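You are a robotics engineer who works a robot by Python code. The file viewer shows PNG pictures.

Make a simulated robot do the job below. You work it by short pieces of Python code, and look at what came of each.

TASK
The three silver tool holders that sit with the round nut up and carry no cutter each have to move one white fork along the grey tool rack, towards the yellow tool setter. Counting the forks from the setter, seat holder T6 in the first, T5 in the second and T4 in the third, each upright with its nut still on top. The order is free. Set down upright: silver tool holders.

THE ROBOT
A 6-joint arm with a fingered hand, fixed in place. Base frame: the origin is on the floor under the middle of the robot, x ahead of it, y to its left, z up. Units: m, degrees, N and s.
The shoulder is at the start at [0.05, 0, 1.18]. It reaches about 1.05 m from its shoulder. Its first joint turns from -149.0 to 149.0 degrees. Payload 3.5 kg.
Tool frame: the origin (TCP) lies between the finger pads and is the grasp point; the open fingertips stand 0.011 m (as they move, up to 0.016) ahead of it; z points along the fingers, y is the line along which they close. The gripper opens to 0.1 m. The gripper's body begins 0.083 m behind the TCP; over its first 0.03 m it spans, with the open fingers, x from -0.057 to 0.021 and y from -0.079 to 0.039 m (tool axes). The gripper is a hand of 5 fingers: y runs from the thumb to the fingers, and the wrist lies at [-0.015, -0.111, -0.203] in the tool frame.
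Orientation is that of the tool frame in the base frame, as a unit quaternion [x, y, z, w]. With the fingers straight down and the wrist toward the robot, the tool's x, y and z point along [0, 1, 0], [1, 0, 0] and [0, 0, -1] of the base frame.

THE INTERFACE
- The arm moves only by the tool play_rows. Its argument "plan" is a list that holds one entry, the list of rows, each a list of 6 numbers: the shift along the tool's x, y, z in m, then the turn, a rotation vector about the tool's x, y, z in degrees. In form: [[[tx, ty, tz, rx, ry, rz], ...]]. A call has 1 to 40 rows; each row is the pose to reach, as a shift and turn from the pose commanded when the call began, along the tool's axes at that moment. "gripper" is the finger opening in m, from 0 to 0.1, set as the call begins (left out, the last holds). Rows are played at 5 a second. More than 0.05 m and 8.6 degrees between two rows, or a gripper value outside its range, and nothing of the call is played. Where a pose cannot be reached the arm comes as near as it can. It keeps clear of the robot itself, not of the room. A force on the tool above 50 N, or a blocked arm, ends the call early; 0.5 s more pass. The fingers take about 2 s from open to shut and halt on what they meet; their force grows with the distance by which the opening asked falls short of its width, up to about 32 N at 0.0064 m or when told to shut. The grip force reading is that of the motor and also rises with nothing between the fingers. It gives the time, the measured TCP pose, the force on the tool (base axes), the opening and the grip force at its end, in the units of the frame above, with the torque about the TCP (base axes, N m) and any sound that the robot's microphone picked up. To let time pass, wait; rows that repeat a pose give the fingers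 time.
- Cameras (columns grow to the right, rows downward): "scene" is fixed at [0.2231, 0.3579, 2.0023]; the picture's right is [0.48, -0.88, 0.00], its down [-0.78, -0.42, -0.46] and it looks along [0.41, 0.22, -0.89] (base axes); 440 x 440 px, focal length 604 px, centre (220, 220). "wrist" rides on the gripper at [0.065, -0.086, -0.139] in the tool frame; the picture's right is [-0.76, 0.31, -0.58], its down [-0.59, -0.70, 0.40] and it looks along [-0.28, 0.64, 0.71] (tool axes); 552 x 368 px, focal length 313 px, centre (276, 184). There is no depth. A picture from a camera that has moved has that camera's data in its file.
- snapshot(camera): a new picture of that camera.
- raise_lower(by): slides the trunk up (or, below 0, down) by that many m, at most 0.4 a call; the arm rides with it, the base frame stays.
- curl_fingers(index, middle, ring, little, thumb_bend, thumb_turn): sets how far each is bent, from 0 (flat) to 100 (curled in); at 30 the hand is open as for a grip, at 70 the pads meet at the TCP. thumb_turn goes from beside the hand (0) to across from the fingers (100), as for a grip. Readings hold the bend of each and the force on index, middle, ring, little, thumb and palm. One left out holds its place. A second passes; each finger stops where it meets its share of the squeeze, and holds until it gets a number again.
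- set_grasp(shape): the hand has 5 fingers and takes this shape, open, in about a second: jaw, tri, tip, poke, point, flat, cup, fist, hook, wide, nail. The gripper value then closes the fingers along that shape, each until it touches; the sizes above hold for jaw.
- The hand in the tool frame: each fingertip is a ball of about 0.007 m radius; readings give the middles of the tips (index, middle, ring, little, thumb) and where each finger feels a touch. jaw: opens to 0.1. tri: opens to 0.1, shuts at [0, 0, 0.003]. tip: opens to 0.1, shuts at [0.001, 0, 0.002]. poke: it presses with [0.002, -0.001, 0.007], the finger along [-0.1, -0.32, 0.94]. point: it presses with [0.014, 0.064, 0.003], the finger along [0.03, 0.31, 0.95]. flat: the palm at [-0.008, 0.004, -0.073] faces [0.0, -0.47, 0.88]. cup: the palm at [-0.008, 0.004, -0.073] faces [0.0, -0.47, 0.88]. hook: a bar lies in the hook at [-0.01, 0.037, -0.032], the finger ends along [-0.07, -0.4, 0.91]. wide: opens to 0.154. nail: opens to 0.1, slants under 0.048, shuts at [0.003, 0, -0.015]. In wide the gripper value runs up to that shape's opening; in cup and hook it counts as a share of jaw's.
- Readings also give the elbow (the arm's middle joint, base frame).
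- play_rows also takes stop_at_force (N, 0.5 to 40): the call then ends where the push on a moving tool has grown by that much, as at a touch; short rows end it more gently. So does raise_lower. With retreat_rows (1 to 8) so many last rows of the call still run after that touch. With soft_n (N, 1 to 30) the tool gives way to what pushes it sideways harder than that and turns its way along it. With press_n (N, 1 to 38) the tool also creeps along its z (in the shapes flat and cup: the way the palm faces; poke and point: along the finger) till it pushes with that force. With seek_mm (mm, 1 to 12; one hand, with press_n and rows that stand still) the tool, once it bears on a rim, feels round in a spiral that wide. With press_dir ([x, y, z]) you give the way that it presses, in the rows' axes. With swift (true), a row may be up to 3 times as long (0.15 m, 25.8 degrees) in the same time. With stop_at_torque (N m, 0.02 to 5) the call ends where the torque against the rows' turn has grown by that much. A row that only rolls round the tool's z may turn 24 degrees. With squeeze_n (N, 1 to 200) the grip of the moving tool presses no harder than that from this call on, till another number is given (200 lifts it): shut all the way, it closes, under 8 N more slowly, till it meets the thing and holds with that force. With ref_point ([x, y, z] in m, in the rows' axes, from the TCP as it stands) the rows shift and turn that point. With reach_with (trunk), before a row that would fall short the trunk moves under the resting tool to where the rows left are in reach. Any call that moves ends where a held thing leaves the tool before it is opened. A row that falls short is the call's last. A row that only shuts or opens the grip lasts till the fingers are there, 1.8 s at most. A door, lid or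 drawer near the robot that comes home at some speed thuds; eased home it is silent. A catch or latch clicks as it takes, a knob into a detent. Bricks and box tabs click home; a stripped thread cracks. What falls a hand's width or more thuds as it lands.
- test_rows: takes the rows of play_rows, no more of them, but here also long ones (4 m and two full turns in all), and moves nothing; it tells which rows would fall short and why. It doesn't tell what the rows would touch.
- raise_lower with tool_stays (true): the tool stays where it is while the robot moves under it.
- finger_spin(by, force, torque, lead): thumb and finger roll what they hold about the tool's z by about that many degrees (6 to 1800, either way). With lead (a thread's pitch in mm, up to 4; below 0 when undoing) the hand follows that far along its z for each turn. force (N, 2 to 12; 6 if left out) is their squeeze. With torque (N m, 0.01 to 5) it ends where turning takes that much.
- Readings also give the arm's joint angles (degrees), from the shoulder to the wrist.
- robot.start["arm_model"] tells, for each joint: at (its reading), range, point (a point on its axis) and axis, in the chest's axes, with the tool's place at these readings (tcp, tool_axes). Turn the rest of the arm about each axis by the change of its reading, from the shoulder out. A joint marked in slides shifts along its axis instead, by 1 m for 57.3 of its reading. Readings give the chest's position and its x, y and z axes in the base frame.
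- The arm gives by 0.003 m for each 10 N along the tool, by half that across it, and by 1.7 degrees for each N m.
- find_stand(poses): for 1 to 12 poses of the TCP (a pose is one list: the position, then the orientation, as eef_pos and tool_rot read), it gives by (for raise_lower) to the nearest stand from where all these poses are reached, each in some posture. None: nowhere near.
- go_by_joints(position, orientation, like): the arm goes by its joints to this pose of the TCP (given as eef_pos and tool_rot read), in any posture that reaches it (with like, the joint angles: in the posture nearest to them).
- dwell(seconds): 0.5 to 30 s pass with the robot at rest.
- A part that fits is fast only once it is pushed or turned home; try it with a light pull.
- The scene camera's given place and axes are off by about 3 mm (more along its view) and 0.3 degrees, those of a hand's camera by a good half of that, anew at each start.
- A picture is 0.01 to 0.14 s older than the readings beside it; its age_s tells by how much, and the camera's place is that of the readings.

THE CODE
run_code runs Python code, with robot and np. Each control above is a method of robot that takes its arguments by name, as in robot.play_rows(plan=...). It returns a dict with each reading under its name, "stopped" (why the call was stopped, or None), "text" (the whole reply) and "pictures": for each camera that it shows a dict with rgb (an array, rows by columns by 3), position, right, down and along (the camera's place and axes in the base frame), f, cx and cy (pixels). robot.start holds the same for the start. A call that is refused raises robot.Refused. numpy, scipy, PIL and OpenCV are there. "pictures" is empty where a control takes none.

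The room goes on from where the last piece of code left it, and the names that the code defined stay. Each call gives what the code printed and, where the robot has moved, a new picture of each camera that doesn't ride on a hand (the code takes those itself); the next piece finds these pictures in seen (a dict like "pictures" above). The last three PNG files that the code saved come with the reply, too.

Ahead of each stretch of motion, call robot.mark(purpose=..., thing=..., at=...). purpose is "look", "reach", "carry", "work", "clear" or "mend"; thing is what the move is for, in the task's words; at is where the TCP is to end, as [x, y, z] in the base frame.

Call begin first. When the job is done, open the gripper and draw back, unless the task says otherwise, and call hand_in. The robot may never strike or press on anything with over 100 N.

Request:
begin()

```text
The code runs in /workdir/runs/start0.
clock: 0.0
eef_pos: [0.1294, 0.732, 1.2637]
tool_rot: [0.707, 0.708, -0.001, 0.0]
wrist_force: [0.2, 1.0, 0.3]
wrist_torque: [-0.02, 0.02, 0.0]
opening: 0.0997
grip_force: 0.1
shape: jaw
bend: [30.0, 30.0, 30.0, 30.0, 30.0, 98.0]
finger forces: [0.1, 0.1, 0.0, 0.0, 0.1, 0.0]
fingertips: [[0.0061, 0.0548, -0.0005], [-0.0114, 0.0571, 0.004], [-0.0285, 0.0576, 0.0004], [-0.0437, 0.0522, -0.0205], [-0.0003, -0.0578, 0.0038]]
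joint angles: [-92.4, 112.1, 0.0, 16.7, -39.4, -108.8, 78.1]
elbow: [0.023, 0.6229, 1.4356]
trunk travel left (down, up): [-0.675, 0.035]
chest position: [-0.0021, 0.0025, 1.1795]
chest axes: [[1.0, 0.0004, 0.0006], [-0.0004, 1.0, -0.0024], [-0.0006, 0.0024, 1.0]]
at 0 s; pictures: scene
```

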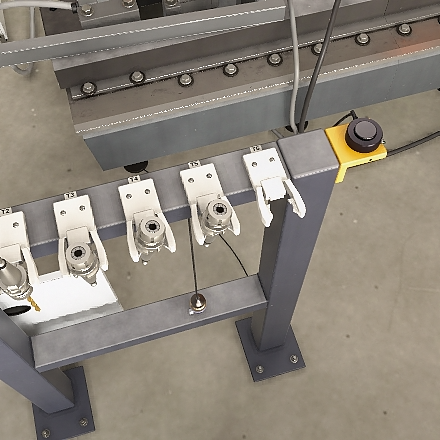

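```python
from PIL import Image
import json
s=robot.start
for k,v in s.items():
    if k!='pictures': print(k, v)
p=s['pictures']['scene']
print({k:v for k,v in p.items() if k!='rgb'})
im=Image.fromarray(p['rgb'])
im.resize((1320,1320),Image.LANCZOS).save('scene.png')
im.crop((100,130,320,290)).resize((1320,960),Image.BICUBIC).save('crop.png')
r=robot.snapshot(camera='wrist')
w=r['pictures']['wrist']
print({k:v for k,v in w.items() if k!='rgb'})
Image.fromarray(w['rgb']).resize((1104,736),Image.LANCZOS).save('wrist.png')
```

```text
stopped None
text clock: 0.0
eef_pos: [0.1294, 0.732, 1.2637]
tool_rot: [0.707, 0.708, -0.001, 0.0]
wrist_force: [0.2, 1.0, 0.3]
wrist_torque: [-0.02, 0.02, 0.0]
opening: 0.0997
grip_force: 0.1
shape: jaw
bend: [30.0, 30.0, 30.0, 30.0, 30.0, 98.0]
finger forces: [0.1, 0.1, 0.0, 0.0, 0.1, 0.0]
fingertips: [[0.0061, 0.0548, -0.0005], [-0.0114, 0.0571, 0.004], [-0.0285, 0.0576, 0.0004], [-0.0437, 0.0522, -0.0205], [-0.0003, -0.0578, 0.0038]]
joint angles: [-92.4, 112.1, 0.0, 16.7, -39.4, -108.8, 78.1]
elbow: [0.023, 0.6229, 1.4356]
trunk travel left (down, up): [-0.675, 0.035]
chest position: [-0.0021, 0.0025, 1.1795]
chest axes: [[1.0, 0.0004, 0.0006], [-0.0004, 1.0, -0.0024], [-0.0006, 0.0024, 1.0]]
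clock 0.0
eef_pos [0.1294, 0.732, 1.2637]
tool_rot [0.707, 0.708, -0.001, 0.0]
wrist_force [0.2, 1.0, 0.3]
wrist_torque [-0.02, 0.02, 0.0]
opening 0.0997
grip_force 0.1
shape jaw
bend [30.0, 30.0, 30.0, 30.0, 30.0, 98.0]
finger forces [0.1, 0.1, 0.0, 0.0, 0.1, 0.0]
fingertips [[0.0061, 0.0548, -0.0005], [-0.0114, 0.0571, 0.004], [-0.0285, 0.0576, 0.0004], [-0.0437, 0.0522, -0.0205], [-0.0003, -0.0578, 0.0038]]
joint angles [-92.4, 112.1, 0.0, 16.7, -39.4, -108.8, 78.1]
elbow [0.023, 0.6229, 1.4356]
trunk travel left (down, up) [-0.675, 0.035]
chest position [-0.0021, 0.0025, 1.1795]
chest axes [[1.0, 0.0004, 0.0006], [-0.0004, 1.0, -0.0024], [-0.0006, 0.0024, 1.0]]
arm_model {'at': [-92.41, 112.06, 0.0, 16.69, -39.44, -108.79, 78.15], 'range': [[-147.0, 147.0], [38.0, 138.0], [0.0, 0.0], [0.0, 19.0], [-164.0, 164.0], [-115.0, 115.0], [-172.0, 172.0]], 'point': [[0.0506, -0.0025, -0.1297], [0.0507, -0.0028, 0.0003], [0.0367, 0.3302, 0.1363], [0.0247, 0.6182, 0.2539], [0.0247, 0.6182, 0.2539], [0.0208, 0.7107, 0.2917], [0.0599, 0.7109, 0.2398]], 'axis': [[-0.0006, 0.0024, -1.0], [0.9991, 0.0421, -0.0005], [0.0, 0.0, 0.0], [-0.0388, 0.9251, 0.3778], [-0.0388, 0.9251, 0.3778], [0.782, -0.2073, 0.5878], [0.6014, 0.0033, -0.7989]], 'slides': [False, False, False, True, False, False, False], 'tcp': [0.1319, 0.7265, 0.0888], 'tool_axes': [[-0.0004, 1.0, 0.0038], [1.0, 0.0005, -0.0005], [-0.0005, 0.0038, -1.0]]}
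{'position': array([0.2231, 0.3579, 2.0023]), 'right': array([ 0.4775, -0.8786,  0.    ]), 'down': array([-0.778 , -0.4229, -0.4646]), 'along': array([ 0.4082,  0.2218, -0.8855]), 'f': 604.4, 'cx': 220.0, 'cy': 220.0, 'age_s': 0.022}
{'position': array([0.0467, 0.798 , 1.4033]), 'right': array([ 0.3074, -0.7568,  0.5767]), 'down': array([-0.7014, -0.5898, -0.4001]), 'along': array([ 0.643 , -0.2815, -0.7123]), 'f': 313.4, 'cx': 276.0, 'cy': 184.0, 'age_s': 0.027}
at 0 s; pictures: scene.png, crop.png, wrist.png
```

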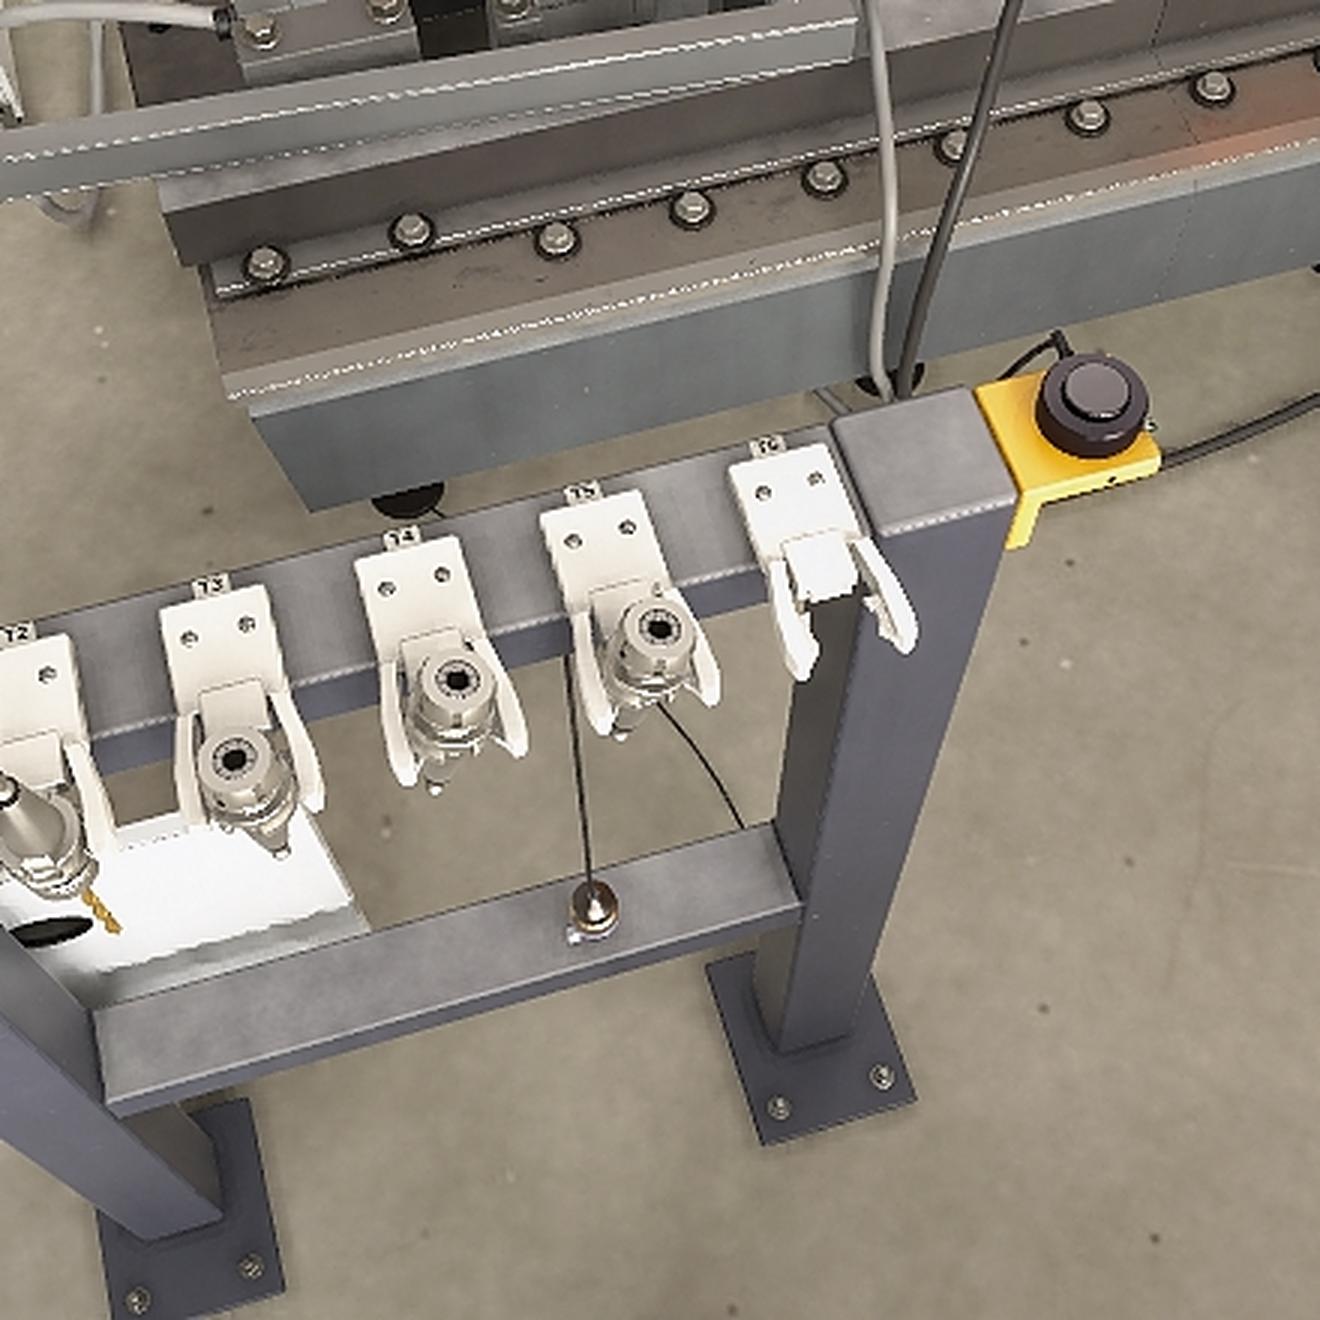

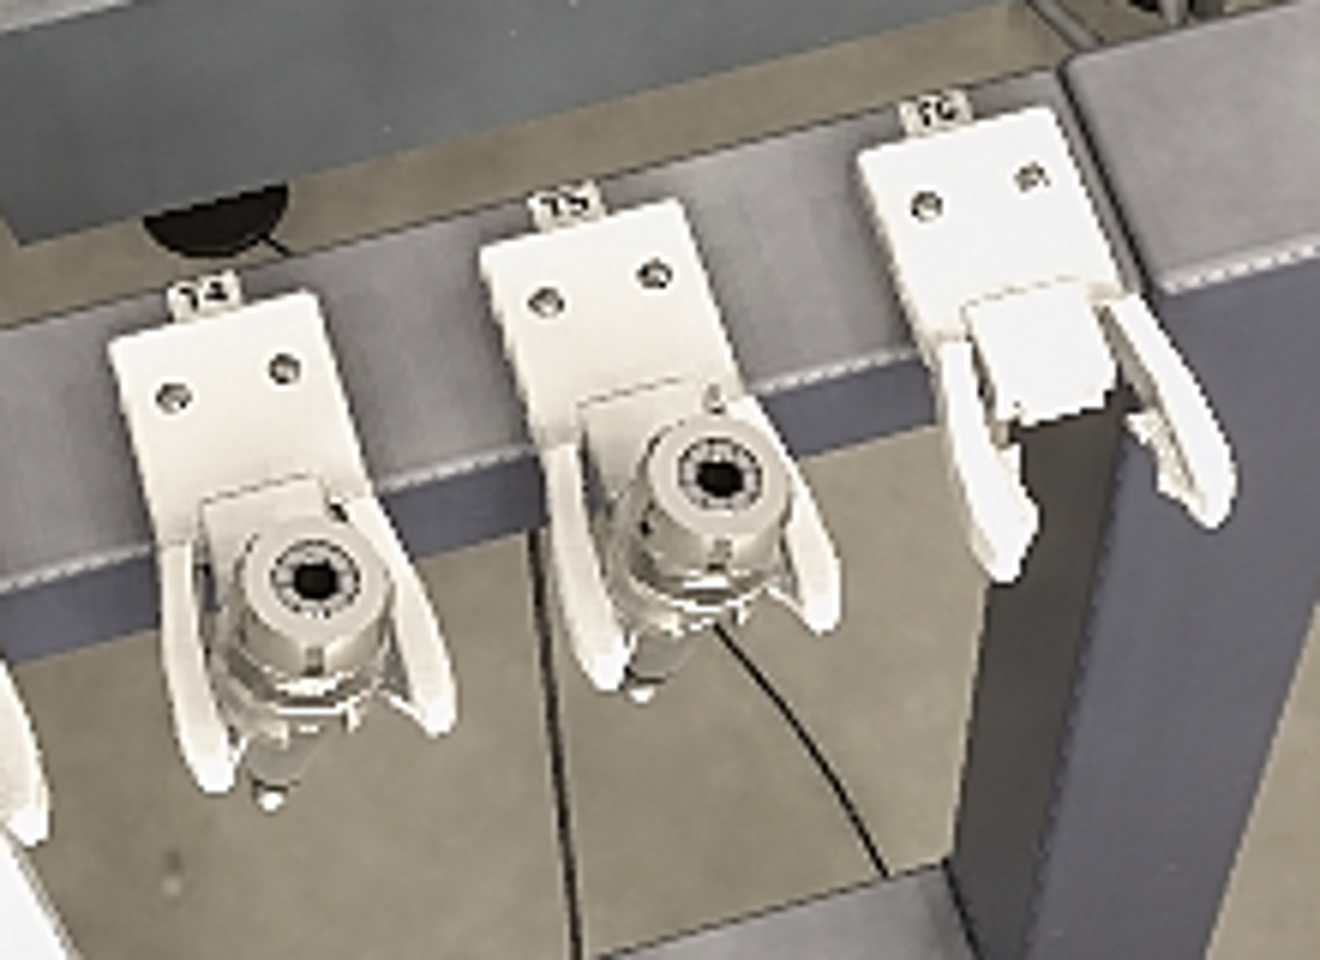

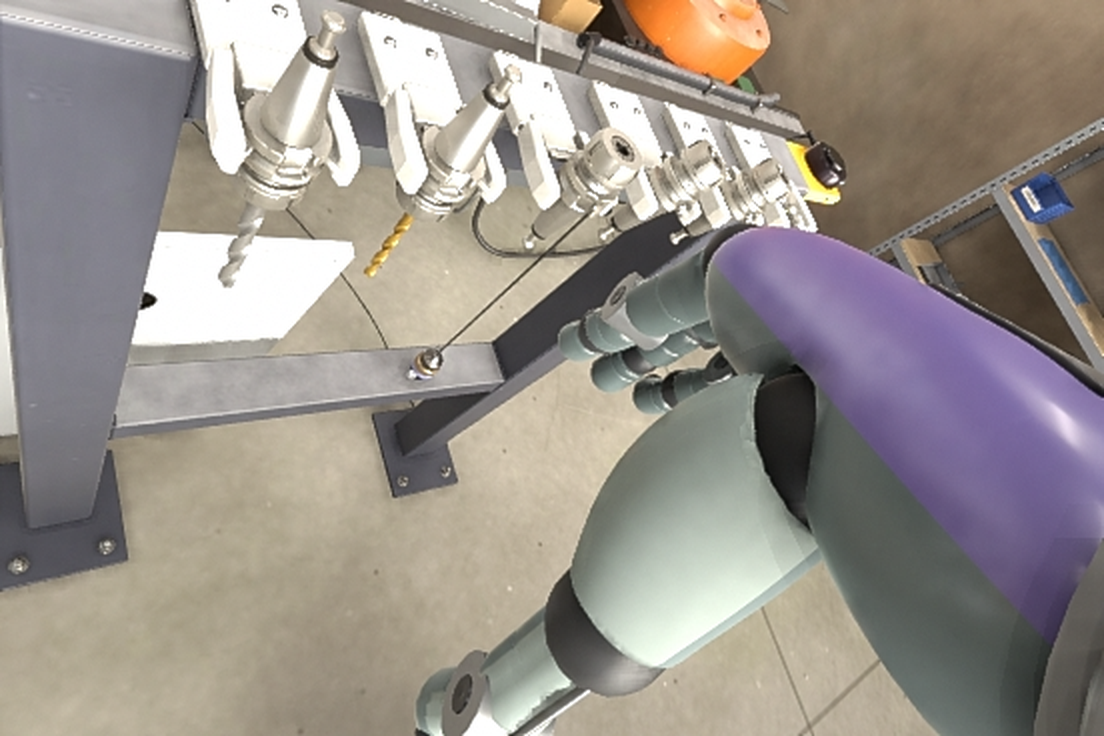

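```python
from scipy.spatial.transform import Rotation as R
import cv2
S0=robot.start['pictures']['scene']; W0=w
def ray(c,u,v):
    d=np.array(c['along'])+(u-c['cx'])/c['f']*np.array(c['right'])+(v-c['cy'])/c['f']*np.array(c['down'])
    return np.array(c['position']),d/np.linalg.norm(d)
def proj(c,P):
    d=np.asarray(P,float)-np.array(c['position']); z=d@np.array(c['along'])
    return np.stack([c['cx']+c['f']*(d@np.array(c['right']))/z, c['cy']+c['f']*(d@np.array(c['down']))/z],-1)
def tri(obs):
    A=np.zeros((3,3));b=np.zeros(3)
    for c,u,v in obs:
        o,d=ray(c,u,v);M=np.eye(3)-np.outer(d,d);A+=M;b+=M@o
    P=np.linalg.solve(A,b)
    return P,[np.round(proj(c,P)-[u,v],1) for c,u,v in obs]
def onz(c,u,v,z):
    o,d=ray(c,u,v);return o+d*(z-o[2])/d[2]
from PIL import ImageDraw
def crop(c,box,k,name,grid=10,pts=None):
    im=Image.fromarray(c['rgb']).crop(box); im=im.resize((im.width*k,im.height*k),Image.BICUBIC)
    d=ImageDraw.Draw(im)
    if grid:
        for x in range((box[0]//grid+1)*grid,box[2],grid):
            X=(x-box[0])*k; d.line([(X,0),(X,8)],fill=(255,0,0)); d.text((X+2,8),str(x),fill=(255,0,0))
        for y in range((box[1]//grid+1)*grid,box[3],grid):
            Y=(y-box[1])*k; d.line([(0,Y),(8,Y)],fill=(255,0,0)); d.text((10,Y-5),str(y),fill=(255,0,0))
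    if pts is not None:
        for u,v in pts:
            X=(u-box[0])*k;Y=(v-box[1])*k
            d.ellipse([X-2,Y-2,X+2,Y+2],fill=(255,0,0))
    im.save(name)
crop(W0,(230,10,430,140),7,'a.png')
crop(W0,(80,0,280,150),7,'b.png')
crop(S0,(0,170,180,320),8,'c.png')
```

```text
at 0 s; pictures: a.png, b.png, c.png
```

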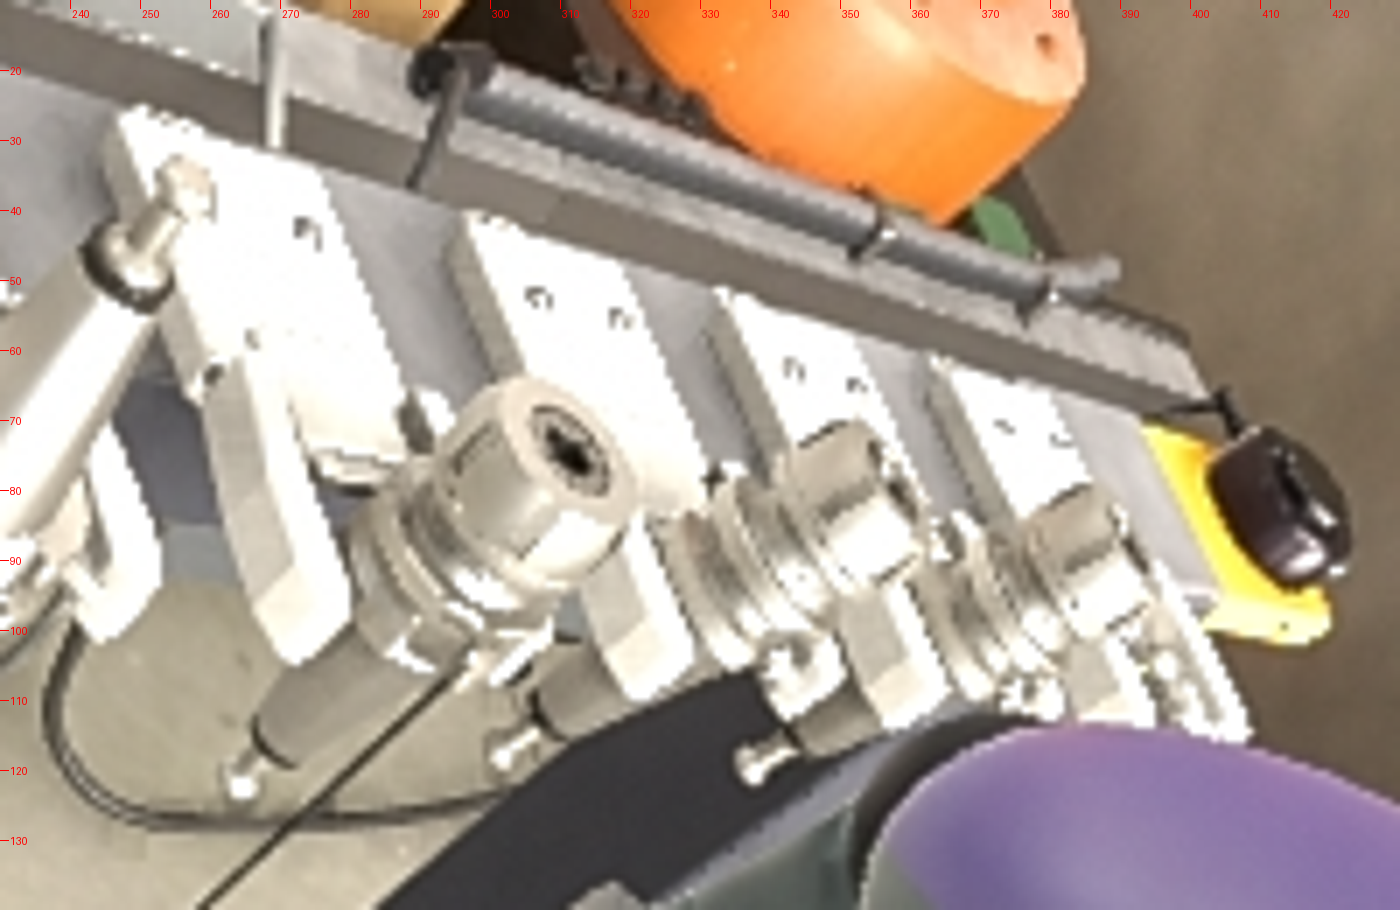

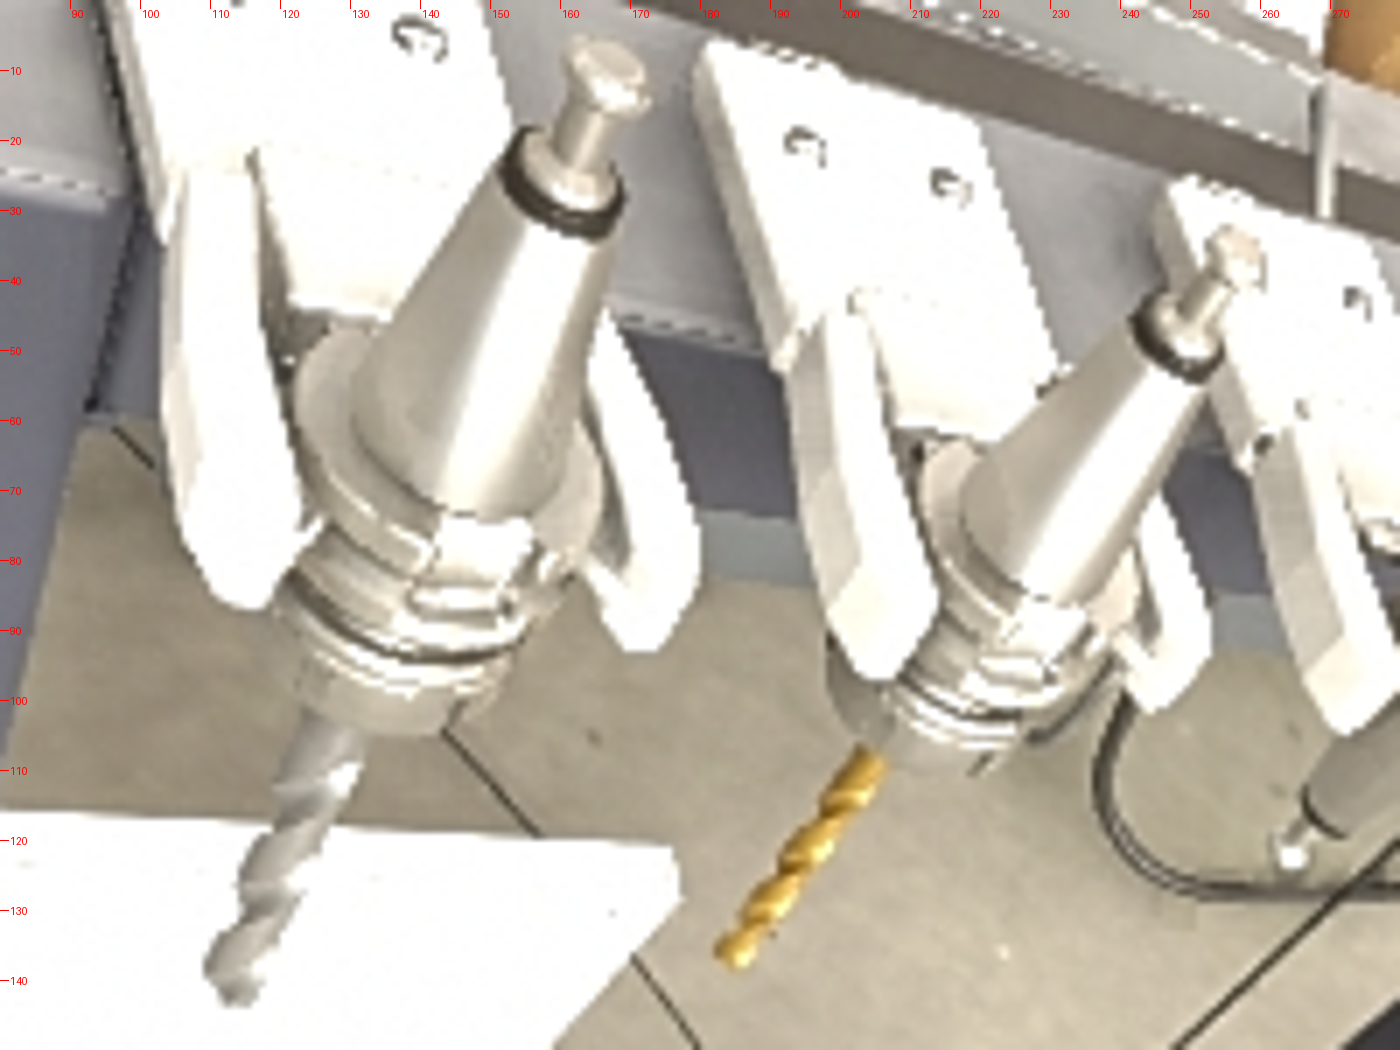

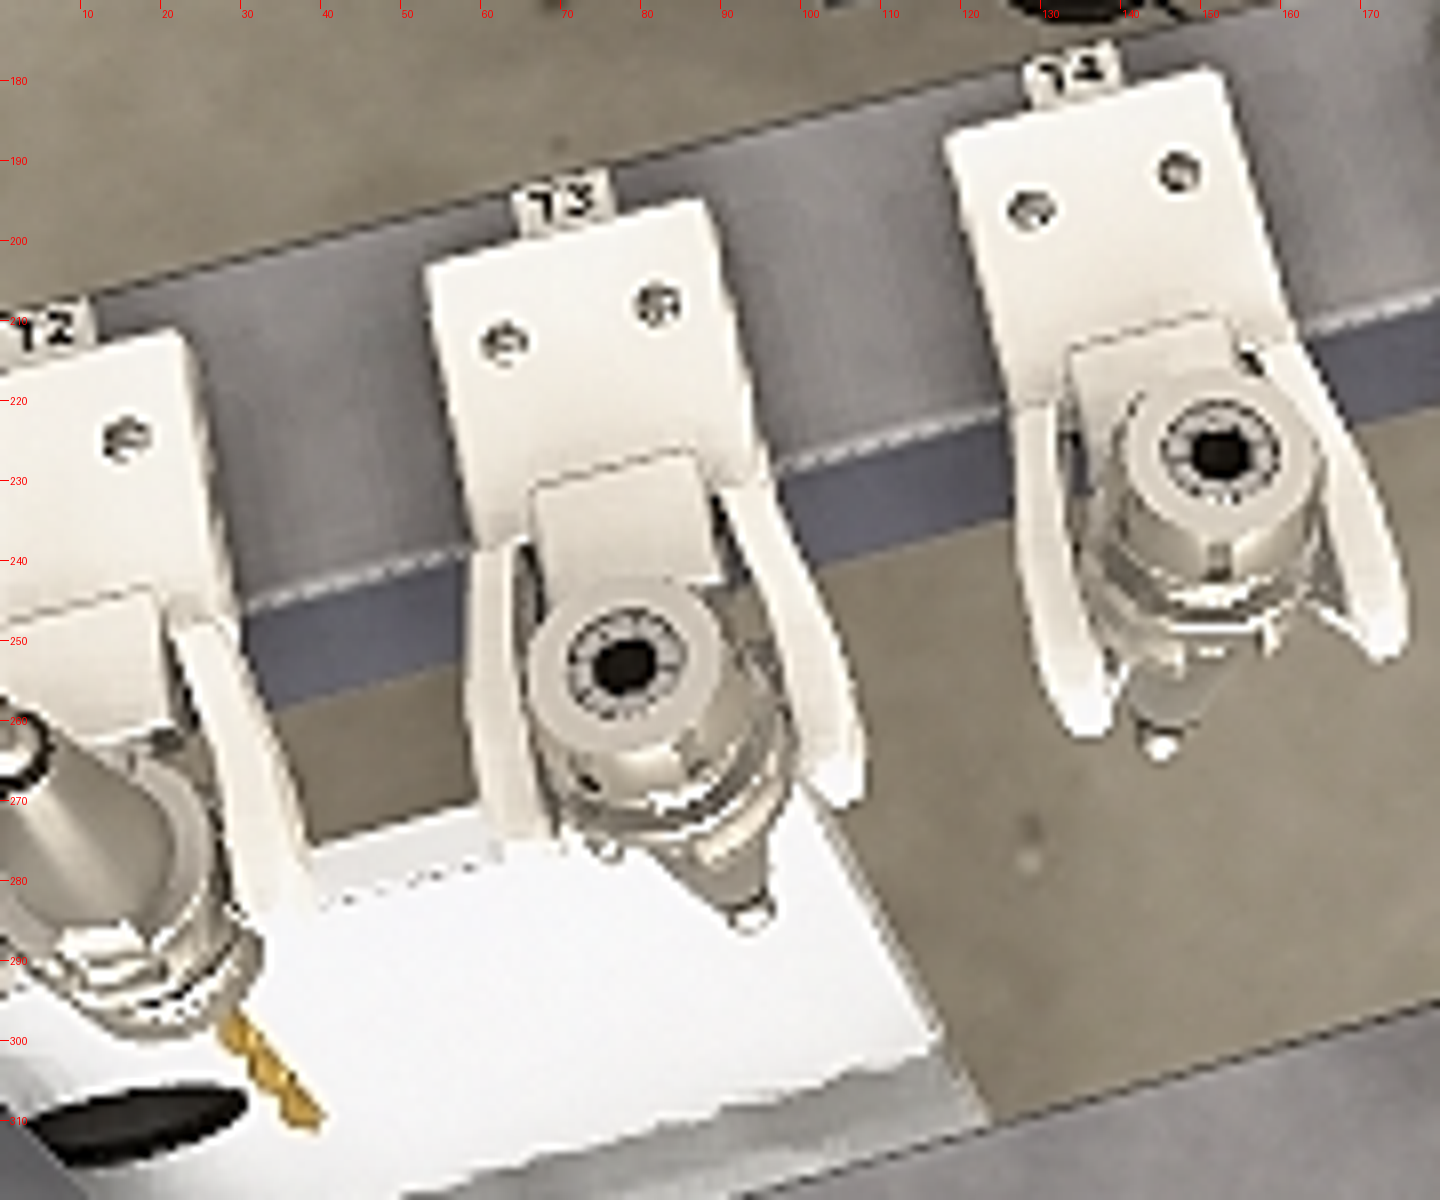

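```python
np.set_printoptions(precision=4,suppress=True)
def wa(x,y): return (W0,230+x/7,10+y/7)
def wb(x,y): return (W0,80+x/7,y/7)
def sc(x,y): return (S0,x/8,170+y/8)
def s6(x,y): return (S0,100+x/6,130+y/6)
pairs={
'nut3':[wa(570,451),sc(626,662)],
'nut4':[wa(893,487),sc(1220,452)],
'nut5':[wa(1133,545),s6(718,477)],
'stud3':[wa(240,783),sc(750,915)],
'stud4':[wa(503,752),sc(1160,745)],
'stud5':[wa(752,768),s6(641,689)],
'scr2R':[wb(950,185),sc(127,438)],
'scr3R':[wa(308,233),sc(658,303)],
'scr4L':[wa(539,298),sc(1031,210)],
'scr4R':[wa(621,318),sc(1179,172)],
'scr5L':[wa(794,369),s6(546,301)],
'scr5R':[wa(856,387),s6(654,274)],
'scr6L':[wa(1006,427),s6(927,206)],
'scr6R':[wa(1060,440),s6(1032,178)],
'drill2':[wb(735,950),sc(310,1120)],
'tip3L':[wa(297,650),sc(530,845)],
'tip2R':[wb(1155,700),sc(285,905)],
'tip4L':[wa(645,690),sc(1088,728)],
}
PT={}
for k,o in pairs.items():
    P,e=tri(o);PT[k]=P;print(k,P,e)
crop(S0,(170,130,330,260),9,'c.png')
```

```text
nut3 [0.4537 0.7257 1.1786] [array([0.2, 1.2]), array([-0.5, -0.9])]
nut4 [0.5439 0.6504 1.1796] [array([0.1, 0.8]), array([-0.4, -0.7])]
nut5 [0.618  0.5735 1.1815] [array([0. , 0.5]), array([-0.2, -0.5])]
stud3 [0.4526 0.7243 1.0567] [array([0.2, 1.3]), array([-0.6, -1.2])]
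stud4 [0.5249 0.6678 1.0622] [array([0.2, 1.4]), array([-0.6, -1.3])]
stud5 [0.6053 0.5924 1.0608] [array([0.1, 1. ]), array([-0.5, -1.1])]
scr2R [0.4609 0.8675 1.1268] [array([0.5, 1.6]), array([-0.8, -0.9])]
scr3R [0.539  0.7904 1.1259] [array([0.2, 1.2]), array([-0.6, -0.9])]
scr4L [0.5948 0.7346 1.1259] [array([0.2, 1.1]), array([-0.6, -0.9])]
scr4R [0.6174 0.7124 1.1263] [array([0.2, 1.3]), array([-0.7, -1.1])]
scr5L [0.6717 0.6587 1.126 ] [array([0.1, 0.9]), array([-0.5, -0.9])]
scr5R [0.6947 0.6366 1.1251] [array([0.1, 1. ]), array([-0.6, -1. ])]
scr6L [0.7522 0.5791 1.1257] [array([0.1, 1.1]), array([-0.6, -1.2])]
scr6R [0.7747 0.5566 1.1265] [array([0.1, 1.1]), array([-0.6, -1.2])]
drill2 [0.3836 0.8108 0.9841] [array([0.4, 1.6]), array([-0.6, -1.3])]
tip3L [0.4271 0.7433 1.1192] [array([-0.2, -0.8]), array([0.4, 0.7])]
tip2R [0.3939 0.7783 1.1175] [array([-0.3, -1.2]), array([0.6, 1. ])]
tip4L [0.5024 0.6629 1.1196] [array([0.1, 1.1]), array([-0.5, -1. ])]
at 0 s; pictures: c.png
```

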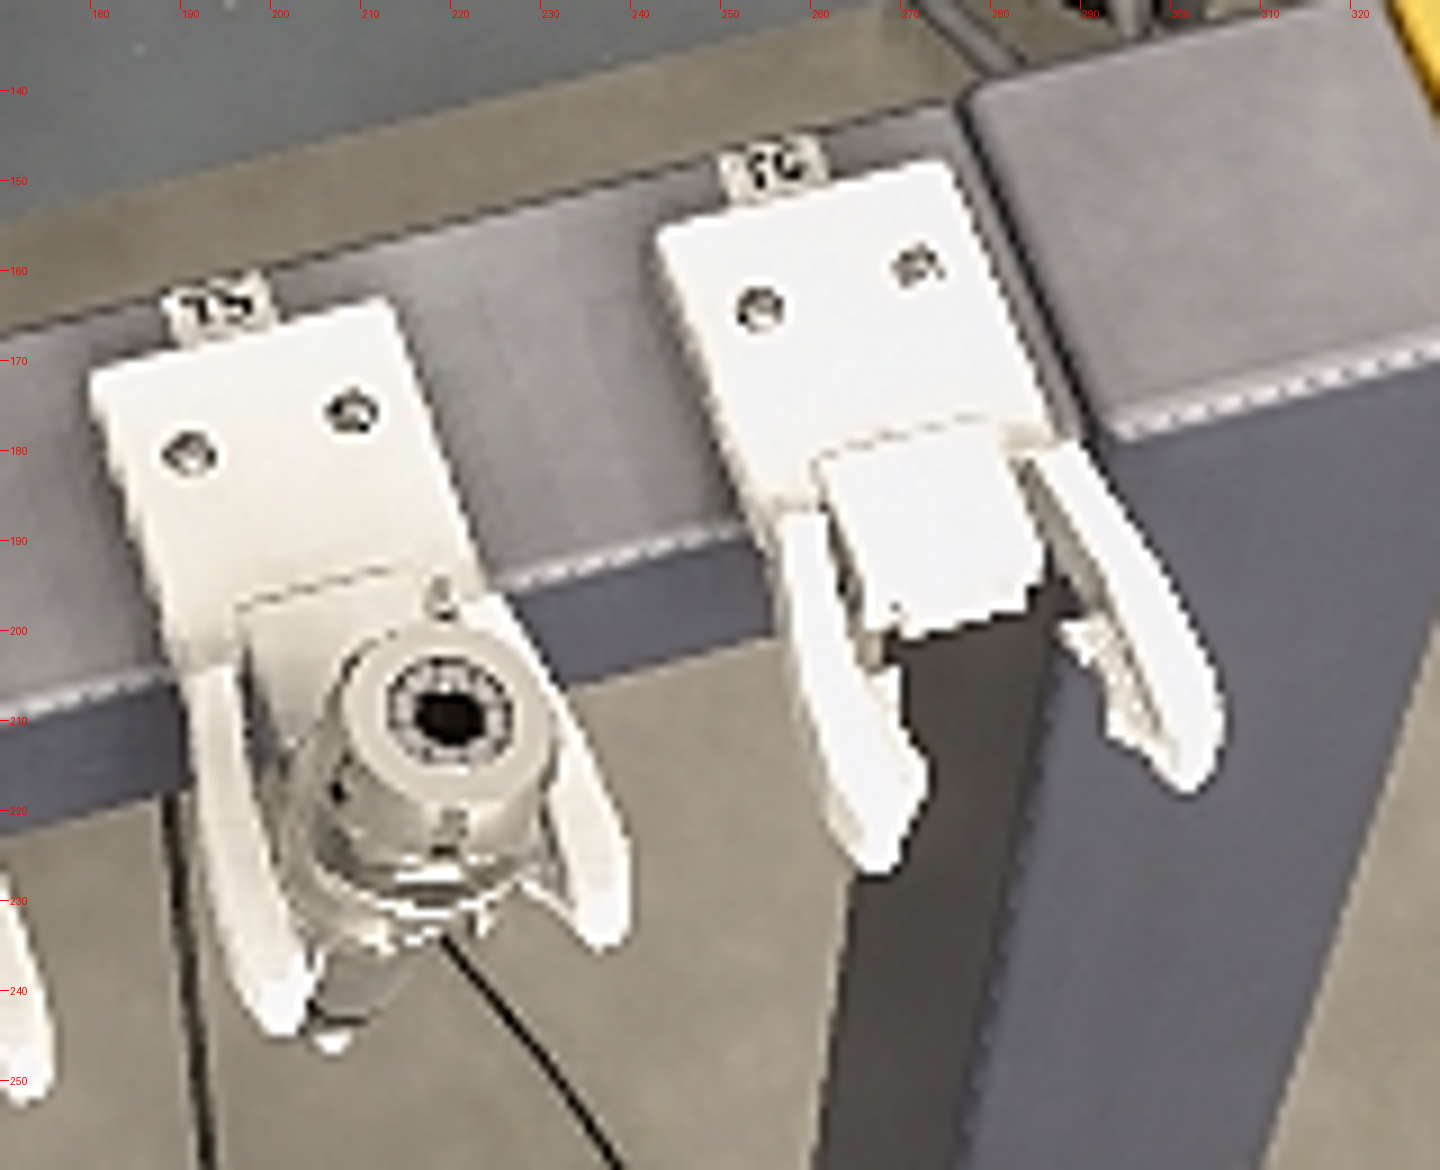

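```python
a=(PT['scr6R']-PT['scr2R']);a[2]=0;pitch=np.linalg.norm(a)/4;a/=np.linalg.norm(a);n=np.array([a[1],-a[0],0]);ez=np.array([0,0,1.])
print(a,n,pitch)
mid4=(PT['scr4L']+PT['scr4R'])/2
def rk(P): d=P-mid4; return np.array([d@a,d@n,P[2]])
for k,P in PT.items(): print(k,rk(P))
def onvert(o3,xy):
    o,d=ray(*o3); t=((np.array(xy[:2])-o[:2])@d[:2])/(d[:2]@d[:2]); P=o+t*d; return P[2],np.linalg.norm(P[:2]-xy[:2])
ax1=mid4-3*pitch*a+0.095*n; ax2=mid4-2*pitch*a+0.095*n
print('stud top1',onvert(wb(608,65),ax1),'taper top',onvert(wb(565,172),ax1),'gauge',onvert(wb(460,425),ax1))
print('stud top2',onvert(wb(1238,250),ax2),'taper top',onvert(wb(1180,328),ax2),'gauge',onvert(wb(1045,530),ax2))
def s9(x,y): return (S0,170+x/9,130+y/9)
for nm,q in dict(tipL=(875,868),tipR=(1188,788),ribL_in=(925,772),ribL_b=(897,675),ribR_in=(1110,730),ribR_b=(1062,625),tongL=(905,637),tongR=(1025,607),tongbackL=(815,460),tongbackR=(985,415),armLout=(826,820),armRout=(1225,715),armRin=(1165,715),armRroot=(1035,458),armLroot=(826,515)).items():
    print(nm,[rk(onz(*s9(*q),z))-[2*pitch,0,0] for z in (1.126,1.116)])
Rg=R.from_matrix(np.stack([-a,-n,-ez],1)); print(np.linalg.det(np.stack([-a,-n,-ez],1)),Rg.as_quat())
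poses=[list(mid4+i*pitch*a+dn*n+[0,0,z-mid4[2]])+list(Rg.as_quat()) for i in (-1,2) for dn in (0.095,0.16) for z in (1.165,1.27)]
print(robot.find_stand(poses=poses)['text'])
```

```text
[ 0.7105 -0.7037  0.    ] [-0.7037 -0.7105  0.    ] 0.11041944025161855
nut3 [-0.1098  0.1057  1.1786]
nut4 [0.0073 0.0957 1.1796]
nut5 [0.114  0.0982 1.1815]
stud3 [-0.1097  0.1075  1.0567]
stud4 [-0.0185  0.0967  1.0622]
stud5 [0.0917 0.0937 1.0608]
scr2R [-0.2044 -0.0001  1.1268]
scr3R [-0.0948 -0.0003  1.1259]
scr4L [-0.0159  0.0001  1.1259]
scr4R [ 0.0159 -0.0001  1.1263]
scr5L [ 0.0922 -0.0002  1.126 ]
scr5R [ 0.1241 -0.0007  1.1251]
scr6L [ 0.2055 -0.0002  1.1257]
scr6R [ 0.2372 -0.0001  1.1265]
drill2 [-0.2195  0.0945  0.9841]
tip3L [-0.1411  0.1119  1.1192]
tip2R [-0.1893  0.1104  1.1175]
tip4L [-0.031   0.116   1.1196]
stud top1 (np.float64(1.2107328248824634), np.float64(0.0046321903847152315)) taper top (np.float64(1.192975388264014), np.float64(0.004753889950208057)) gauge (np.float64(1.143464955165864), np.float64(0.004686802851311546))
stud top2 (np.float64(1.2073864932029632), np.float64(0.0019411150666849794)) taper top (np.float64(1.1896608076917157), np.float64(0.002141808445379432)) gauge (np.float64(1.1394454682987487), np.float64(0.000599688619102008))
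tipL [array([-0.0329,  0.1226,  1.126 ]), array([-0.0306,  0.1179,  1.116 ])]
tipR [array([0.027 , 0.1235, 1.126 ]), array([0.03  , 0.1189, 1.116 ])]
ribL_in [array([-0.0178,  0.1065,  1.126 ]), array([-0.0153,  0.1017,  1.116 ])]
ribL_b [array([-0.0161,  0.0859,  1.126 ]), array([-0.0136,  0.0808,  1.116 ])]
ribR_in [array([0.0175, 0.1081, 1.126 ]), array([0.0204, 0.1033, 1.116 ])]
ribR_b [array([0.0166, 0.0847, 1.126 ]), array([0.0195, 0.0796, 1.116 ])]
tongL [array([-0.0121,  0.0787,  1.126 ]), array([-0.0095,  0.0736,  1.116 ])]
tongR [array([0.0113, 0.0791, 1.126 ]), array([0.0141, 0.0739, 1.116 ])]
tongbackL [array([-0.0159,  0.0376,  1.126 ]), array([-0.0134,  0.032 ,  1.116 ])]
tongbackR [array([0.0181, 0.0374, 1.126 ]), array([0.021 , 0.0318, 1.116 ])]
armLout [array([-0.0383,  0.1107,  1.126 ]), array([-0.036 ,  0.1059,  1.116 ])]
armRout [array([0.0388, 0.1112, 1.126 ]), array([0.0419, 0.1064, 1.116 ])]
armRin [array([0.0283, 0.108 , 1.126 ]), array([0.0313, 0.1032, 1.116 ])]
armRroot [array([0.0239, 0.0491, 1.126 ]), array([0.0269, 0.0436, 1.116 ])]
armLroot [array([-0.0177,  0.0496,  1.126 ]), array([-0.0152,  0.0441,  1.116 ])]
0.9999999999999998 [ 0.3805  0.9248 -0.      0.    ]
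by: None
at 0 s; pictures: scene
```

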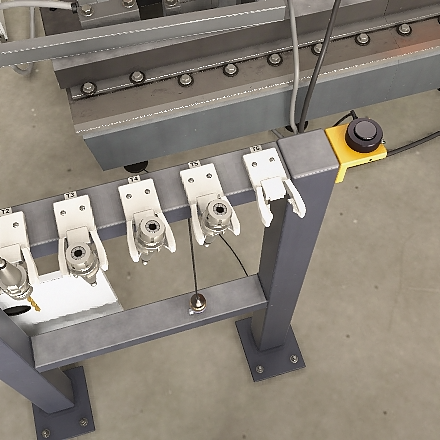

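```python
from scipy.optimize import least_squares
AM=robot.start['arm_model']; q0=np.array(AM['at']); rng=np.array(AM['range'])
CH=np.array(robot.start['chest axes']).T; CP=np.array(robot.start['chest position'])
def fk(q,dz=0,links=False):
    Rm=np.eye(3);t=np.zeros(3);pts=[]
    for i in range(7):
        ax=np.array(AM['axis'][i]);p=np.array(AM['point'][i]);d=np.radians(q[i]-q0[i])
        pts.append(CP+[0,0,dz]+CH@(Rm@p+t))
        if np.linalg.norm(ax)<.5: continue
        ax=ax/np.linalg.norm(ax)
        if AM['slides'][i]: t=t+Rm@(ax*d)
        else:
            Ri=R.from_rotvec(ax*d).as_matrix(); t=t+Rm@(p-Ri@p); Rm=Rm@Ri
    P=CP+[0,0,dz]+CH@(Rm@np.array(AM['tcp'])+t); Ro=CH@Rm@np.array(AM['tool_axes']).T
    return (P,Ro,pts) if links else (P,Ro)
idx=[0,1,3,4,5,6]
def ik(P,Rm,dz=0,qi=None):
    qi=q0.copy() if qi is None else np.array(qi,float)
    def f(x):
        q=qi.copy();q[idx]=x;p,r=fk(q,dz)
        return np.r_[(p-P)*1000,R.from_matrix(r@Rm.T).as_rotvec()*200]
    s=least_squares(f,qi[idx]);q=qi.copy();q[idx]=s.x
    return q,np.abs(s.fun).max()
def RP(av,nv,z): P=mid4+av*a+nv*n; P=P.copy(); P[2]=z; return P
def Ror(yaw=0,pit=0,roll=0):
    # yaw about base z from the rack-aligned pose; pit>0 tips the fingers toward the rack (tool y side)
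    return R.from_euler('z',yaw,degrees=True).as_matrix()@Rg.as_matrix()@R.from_euler('x',-pit,degrees=True).as_matrix()@R.from_euler('y',roll,degrees=True).as_matrix()
print(fk(q0))
for pit in (0,15,30,45):
  print('pit',pit,Ror(0,pit)[:,2])
  for i in (-1,2):
    for dn,z in ((0.095,1.165),(0.095,1.27),(0.17,1.165)):
        q,e=ik(RP(i*pitch,dn,z),Ror(0,pit)); print('  ',i,dn,z,np.round(q,1),round(e,2))
```

```text
(array([0.1295, 0.7293, 1.2666]), array([[-0.0008,  1.    ,  0.0001],
       [ 1.    ,  0.0009,  0.0014],
       [ 0.0014,  0.0001, -1.    ]]))
pit 0 [ 0.  0. -1.]
   -1 0.095 1.165 [-61.8 104.4   0.   15.7 -10.6 -68.9  17.2] 0.0
   -1 0.095 1.27 [-61.8 111.9   0.   17.6 -10.2 -76.2  15.8] 0.0
   -1 0.17 1.165 [-63.7 105.9   0.   11.8 -11.6 -70.7  18.8] 0.0
   2 0.095 1.165 [-35.3 104.8   0.   14.6   6.4 -68.4 -10.3] 0.0
   2 0.095 1.27 [-35.3 112.4   0.   16.6   6.1 -75.9  -9.4] 0.0
   2 0.17 1.165 [-34.2 106.4   0.   10.6   7.1 -70.1 -11.3] 0.0
pit 15 [ 0.1821  0.1839 -0.9659]
   -1 0.095 1.165 [-63.  102.6   0.   12.7 -17.5 -53.2  21.8] 0.0
   -1 0.095 1.27 [-63.  110.6   0.   14.4 -16.  -60.9  19.1] 0.0
   -1 0.17 1.165 [-65.1 104.    0.    8.7 -19.1 -55.2  23.7] 0.0
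   2 0.095 1.165 [-34.6 102.9   0.   11.5  10.7 -51.9 -13.2] 0.0
   2 0.095 1.27 [-34.6 111.2   0.   13.3   9.7 -60.1 -11.5] 0.0
   2 0.17 1.165 [-33.3 104.5   0.    7.4  11.7 -53.7 -14.5] 0.0
pit 30 [ 0.3519  0.3552 -0.866 ]
   -1 0.095 1.165 [-64.   99.2   0.   10.1 -29.4 -37.1  31.8] 0.0
   -1 0.095 1.27 [-64.  108.    0.   11.6 -24.8 -44.9  25.7] 0.0
   -1 0.17 1.165 [-66.4 100.3   0.    6.2 -31.7 -39.2  34.2] 0.0
   2 0.095 1.165 [-34.   99.6   0.    8.9  18.6 -34.4 -20. ] 0.0
   2 0.095 1.27 [-34.  108.6   0.   10.3  15.3 -43.  -15.8] 0.0
   2 0.17 1.165 [-32.4 100.8   0.    4.7  20.3 -36.  -21.7] 0.0
pit 45 [ 0.4976  0.5024 -0.7071]
   -1 0.095 1.165 [-64.7  94.6   0.    8.4 -57.2 -23.2  57.8] 0.0
   -1 0.095 1.27 [-64.7 103.9   0.    9.4 -42.6 -29.2  41.6] 0.0
   -1 0.17 1.165 [-67.3  95.1   0.    4.4 -59.3 -25.7  59.9] 0.0
   2 0.095 1.165 [ -33.5   94.8    0.     7.1 -137.4   17.3  137.1] 0.0
   2 0.095 1.27 [-33.5 104.4   0.    8.1  28.2 -25.3 -27.5] 0.0
   2 0.17 1.165 [-31.9  95.4   0.    2.9  45.  -18.9 -45.3] 0.0
at 0 s; pictures: none, as the robot has not moved
```

```python
for P in poses:
    P=[float(x) for x in P]
    print(np.round(P,3),robot.find_stand(poses=[P])['text'])
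cur={'P':np.array(robot.start['eef_pos']),'R':R.from_quat(robot.start['tool_rot']).as_matrix()}
def row(P,Rm,base=None):
    b=base or cur
    return [float(x) for x in np.r_[b['R'].T@(np.asarray(P)-b['P']),np.degrees(R.from_matrix(b['R'].T@Rm).as_rotvec())]]
rows=[row(RP(-pitch,0.22,1.27),Ror()),row(RP(pitch,0.095,1.25),Ror()),row(RP(pitch,0.095,1.168),Ror()),row(RP(pitch,0.095,1.26),Ror()),row(RP(2*pitch,0.095,1.26),Ror()),row(RP(2*pitch,0.095,1.165),Ror()),row(RP(-pitch,0.095,1.26),Ror()),row(RP(-pitch,0.095,1.165),Ror())]
print(robot.test_rows(plan=[rows])['text'])
```

```text
[ 0.461  0.734  1.165  0.38   0.925 -0.     0.   ] by: 0.0
[ 0.461  0.734  1.27   0.38   0.925 -0.     0.   ] by: None
[ 0.415  0.688  1.165  0.38   0.925 -0.     0.   ] by: 0.0
[ 0.415  0.688  1.27   0.38   0.925 -0.     0.   ] by: 0.0
[ 0.696  0.501  1.165  0.38   0.925 -0.     0.   ] by: 0.0
[ 0.696  0.501  1.27   0.38   0.925 -0.     0.   ] by: 0.0
[ 0.65   0.454  1.165  0.38   0.925 -0.     0.   ] by: 0.0
[ 0.65   0.454  1.27   0.38   0.925 -0.     0.   ] by: 0.0
every row is in reach
fingertips at the last pose, as now bent (base frame): [[0.497, 0.776, 1.168], [0.511, 0.766, 1.164], [0.523, 0.754, 1.168], [0.53, 0.74, 1.189], [0.422, 0.692, 1.164]]
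at 0 s; pictures: scene
```

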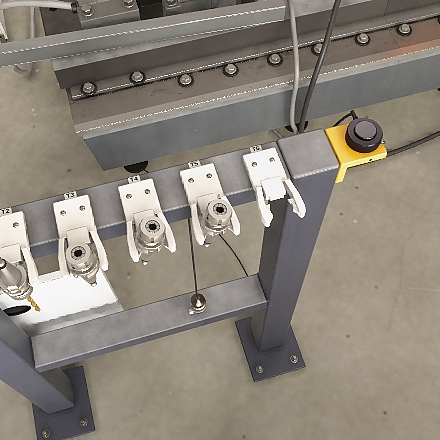

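```python
Rs=R.from_quat(robot.start['tool_rot']).as_matrix();Ps=np.array(robot.start['eef_pos'])
camT={k:Rs.T@np.array(W0[k]) for k in('right','down','along')};camP=Rs.T@(np.array(W0['position'])-Ps)
def camat(P,Rm):
    c={k:Rm@v for k,v in camT.items()};c.update(position=P+Rm@camP,f=W0['f'],cx=276,cy=184);return c
ims=[]
for (av,nv,z,yaw) in [(0.0,0.22,1.23,-10),(0.07,0.17,1.22,0),(0.11,0.17,1.21,0),(0.11,0.095,1.215,0),(0.11,0.095,1.168,0),(0.22,0.095,1.26,0)]:
    c=camat(RP(av,nv,z),Ror(yaw));im=Image.fromarray(W0['rgb']).point(lambda x:x//2);d=ImageDraw.Draw(im)
    for i in(-1,0,1,2):
        L=[proj(c,RP(i*pitch+x,y,1.126)) for x,y in[(-.03,.12),(-.03,.0),(.03,0),(.03,.12)]];d.line([tuple(p) for p in L],fill='yellow',width=2)
        L=[proj(c,RP(i*pitch,0.095,z_)) for z_ in(1.055,1.18)];d.line([tuple(p) for p in L],fill='red' if i<2 else 'cyan',width=3)
    d.text((5,350),str((av,nv,z,yaw)),fill='white');ims.append(np.array(im))
Image.fromarray(np.vstack([np.hstack(ims[i:i+2]) for i in(0,2,4)])).save('a.png')
```

```text
at 0 s; pictures: a.png
```

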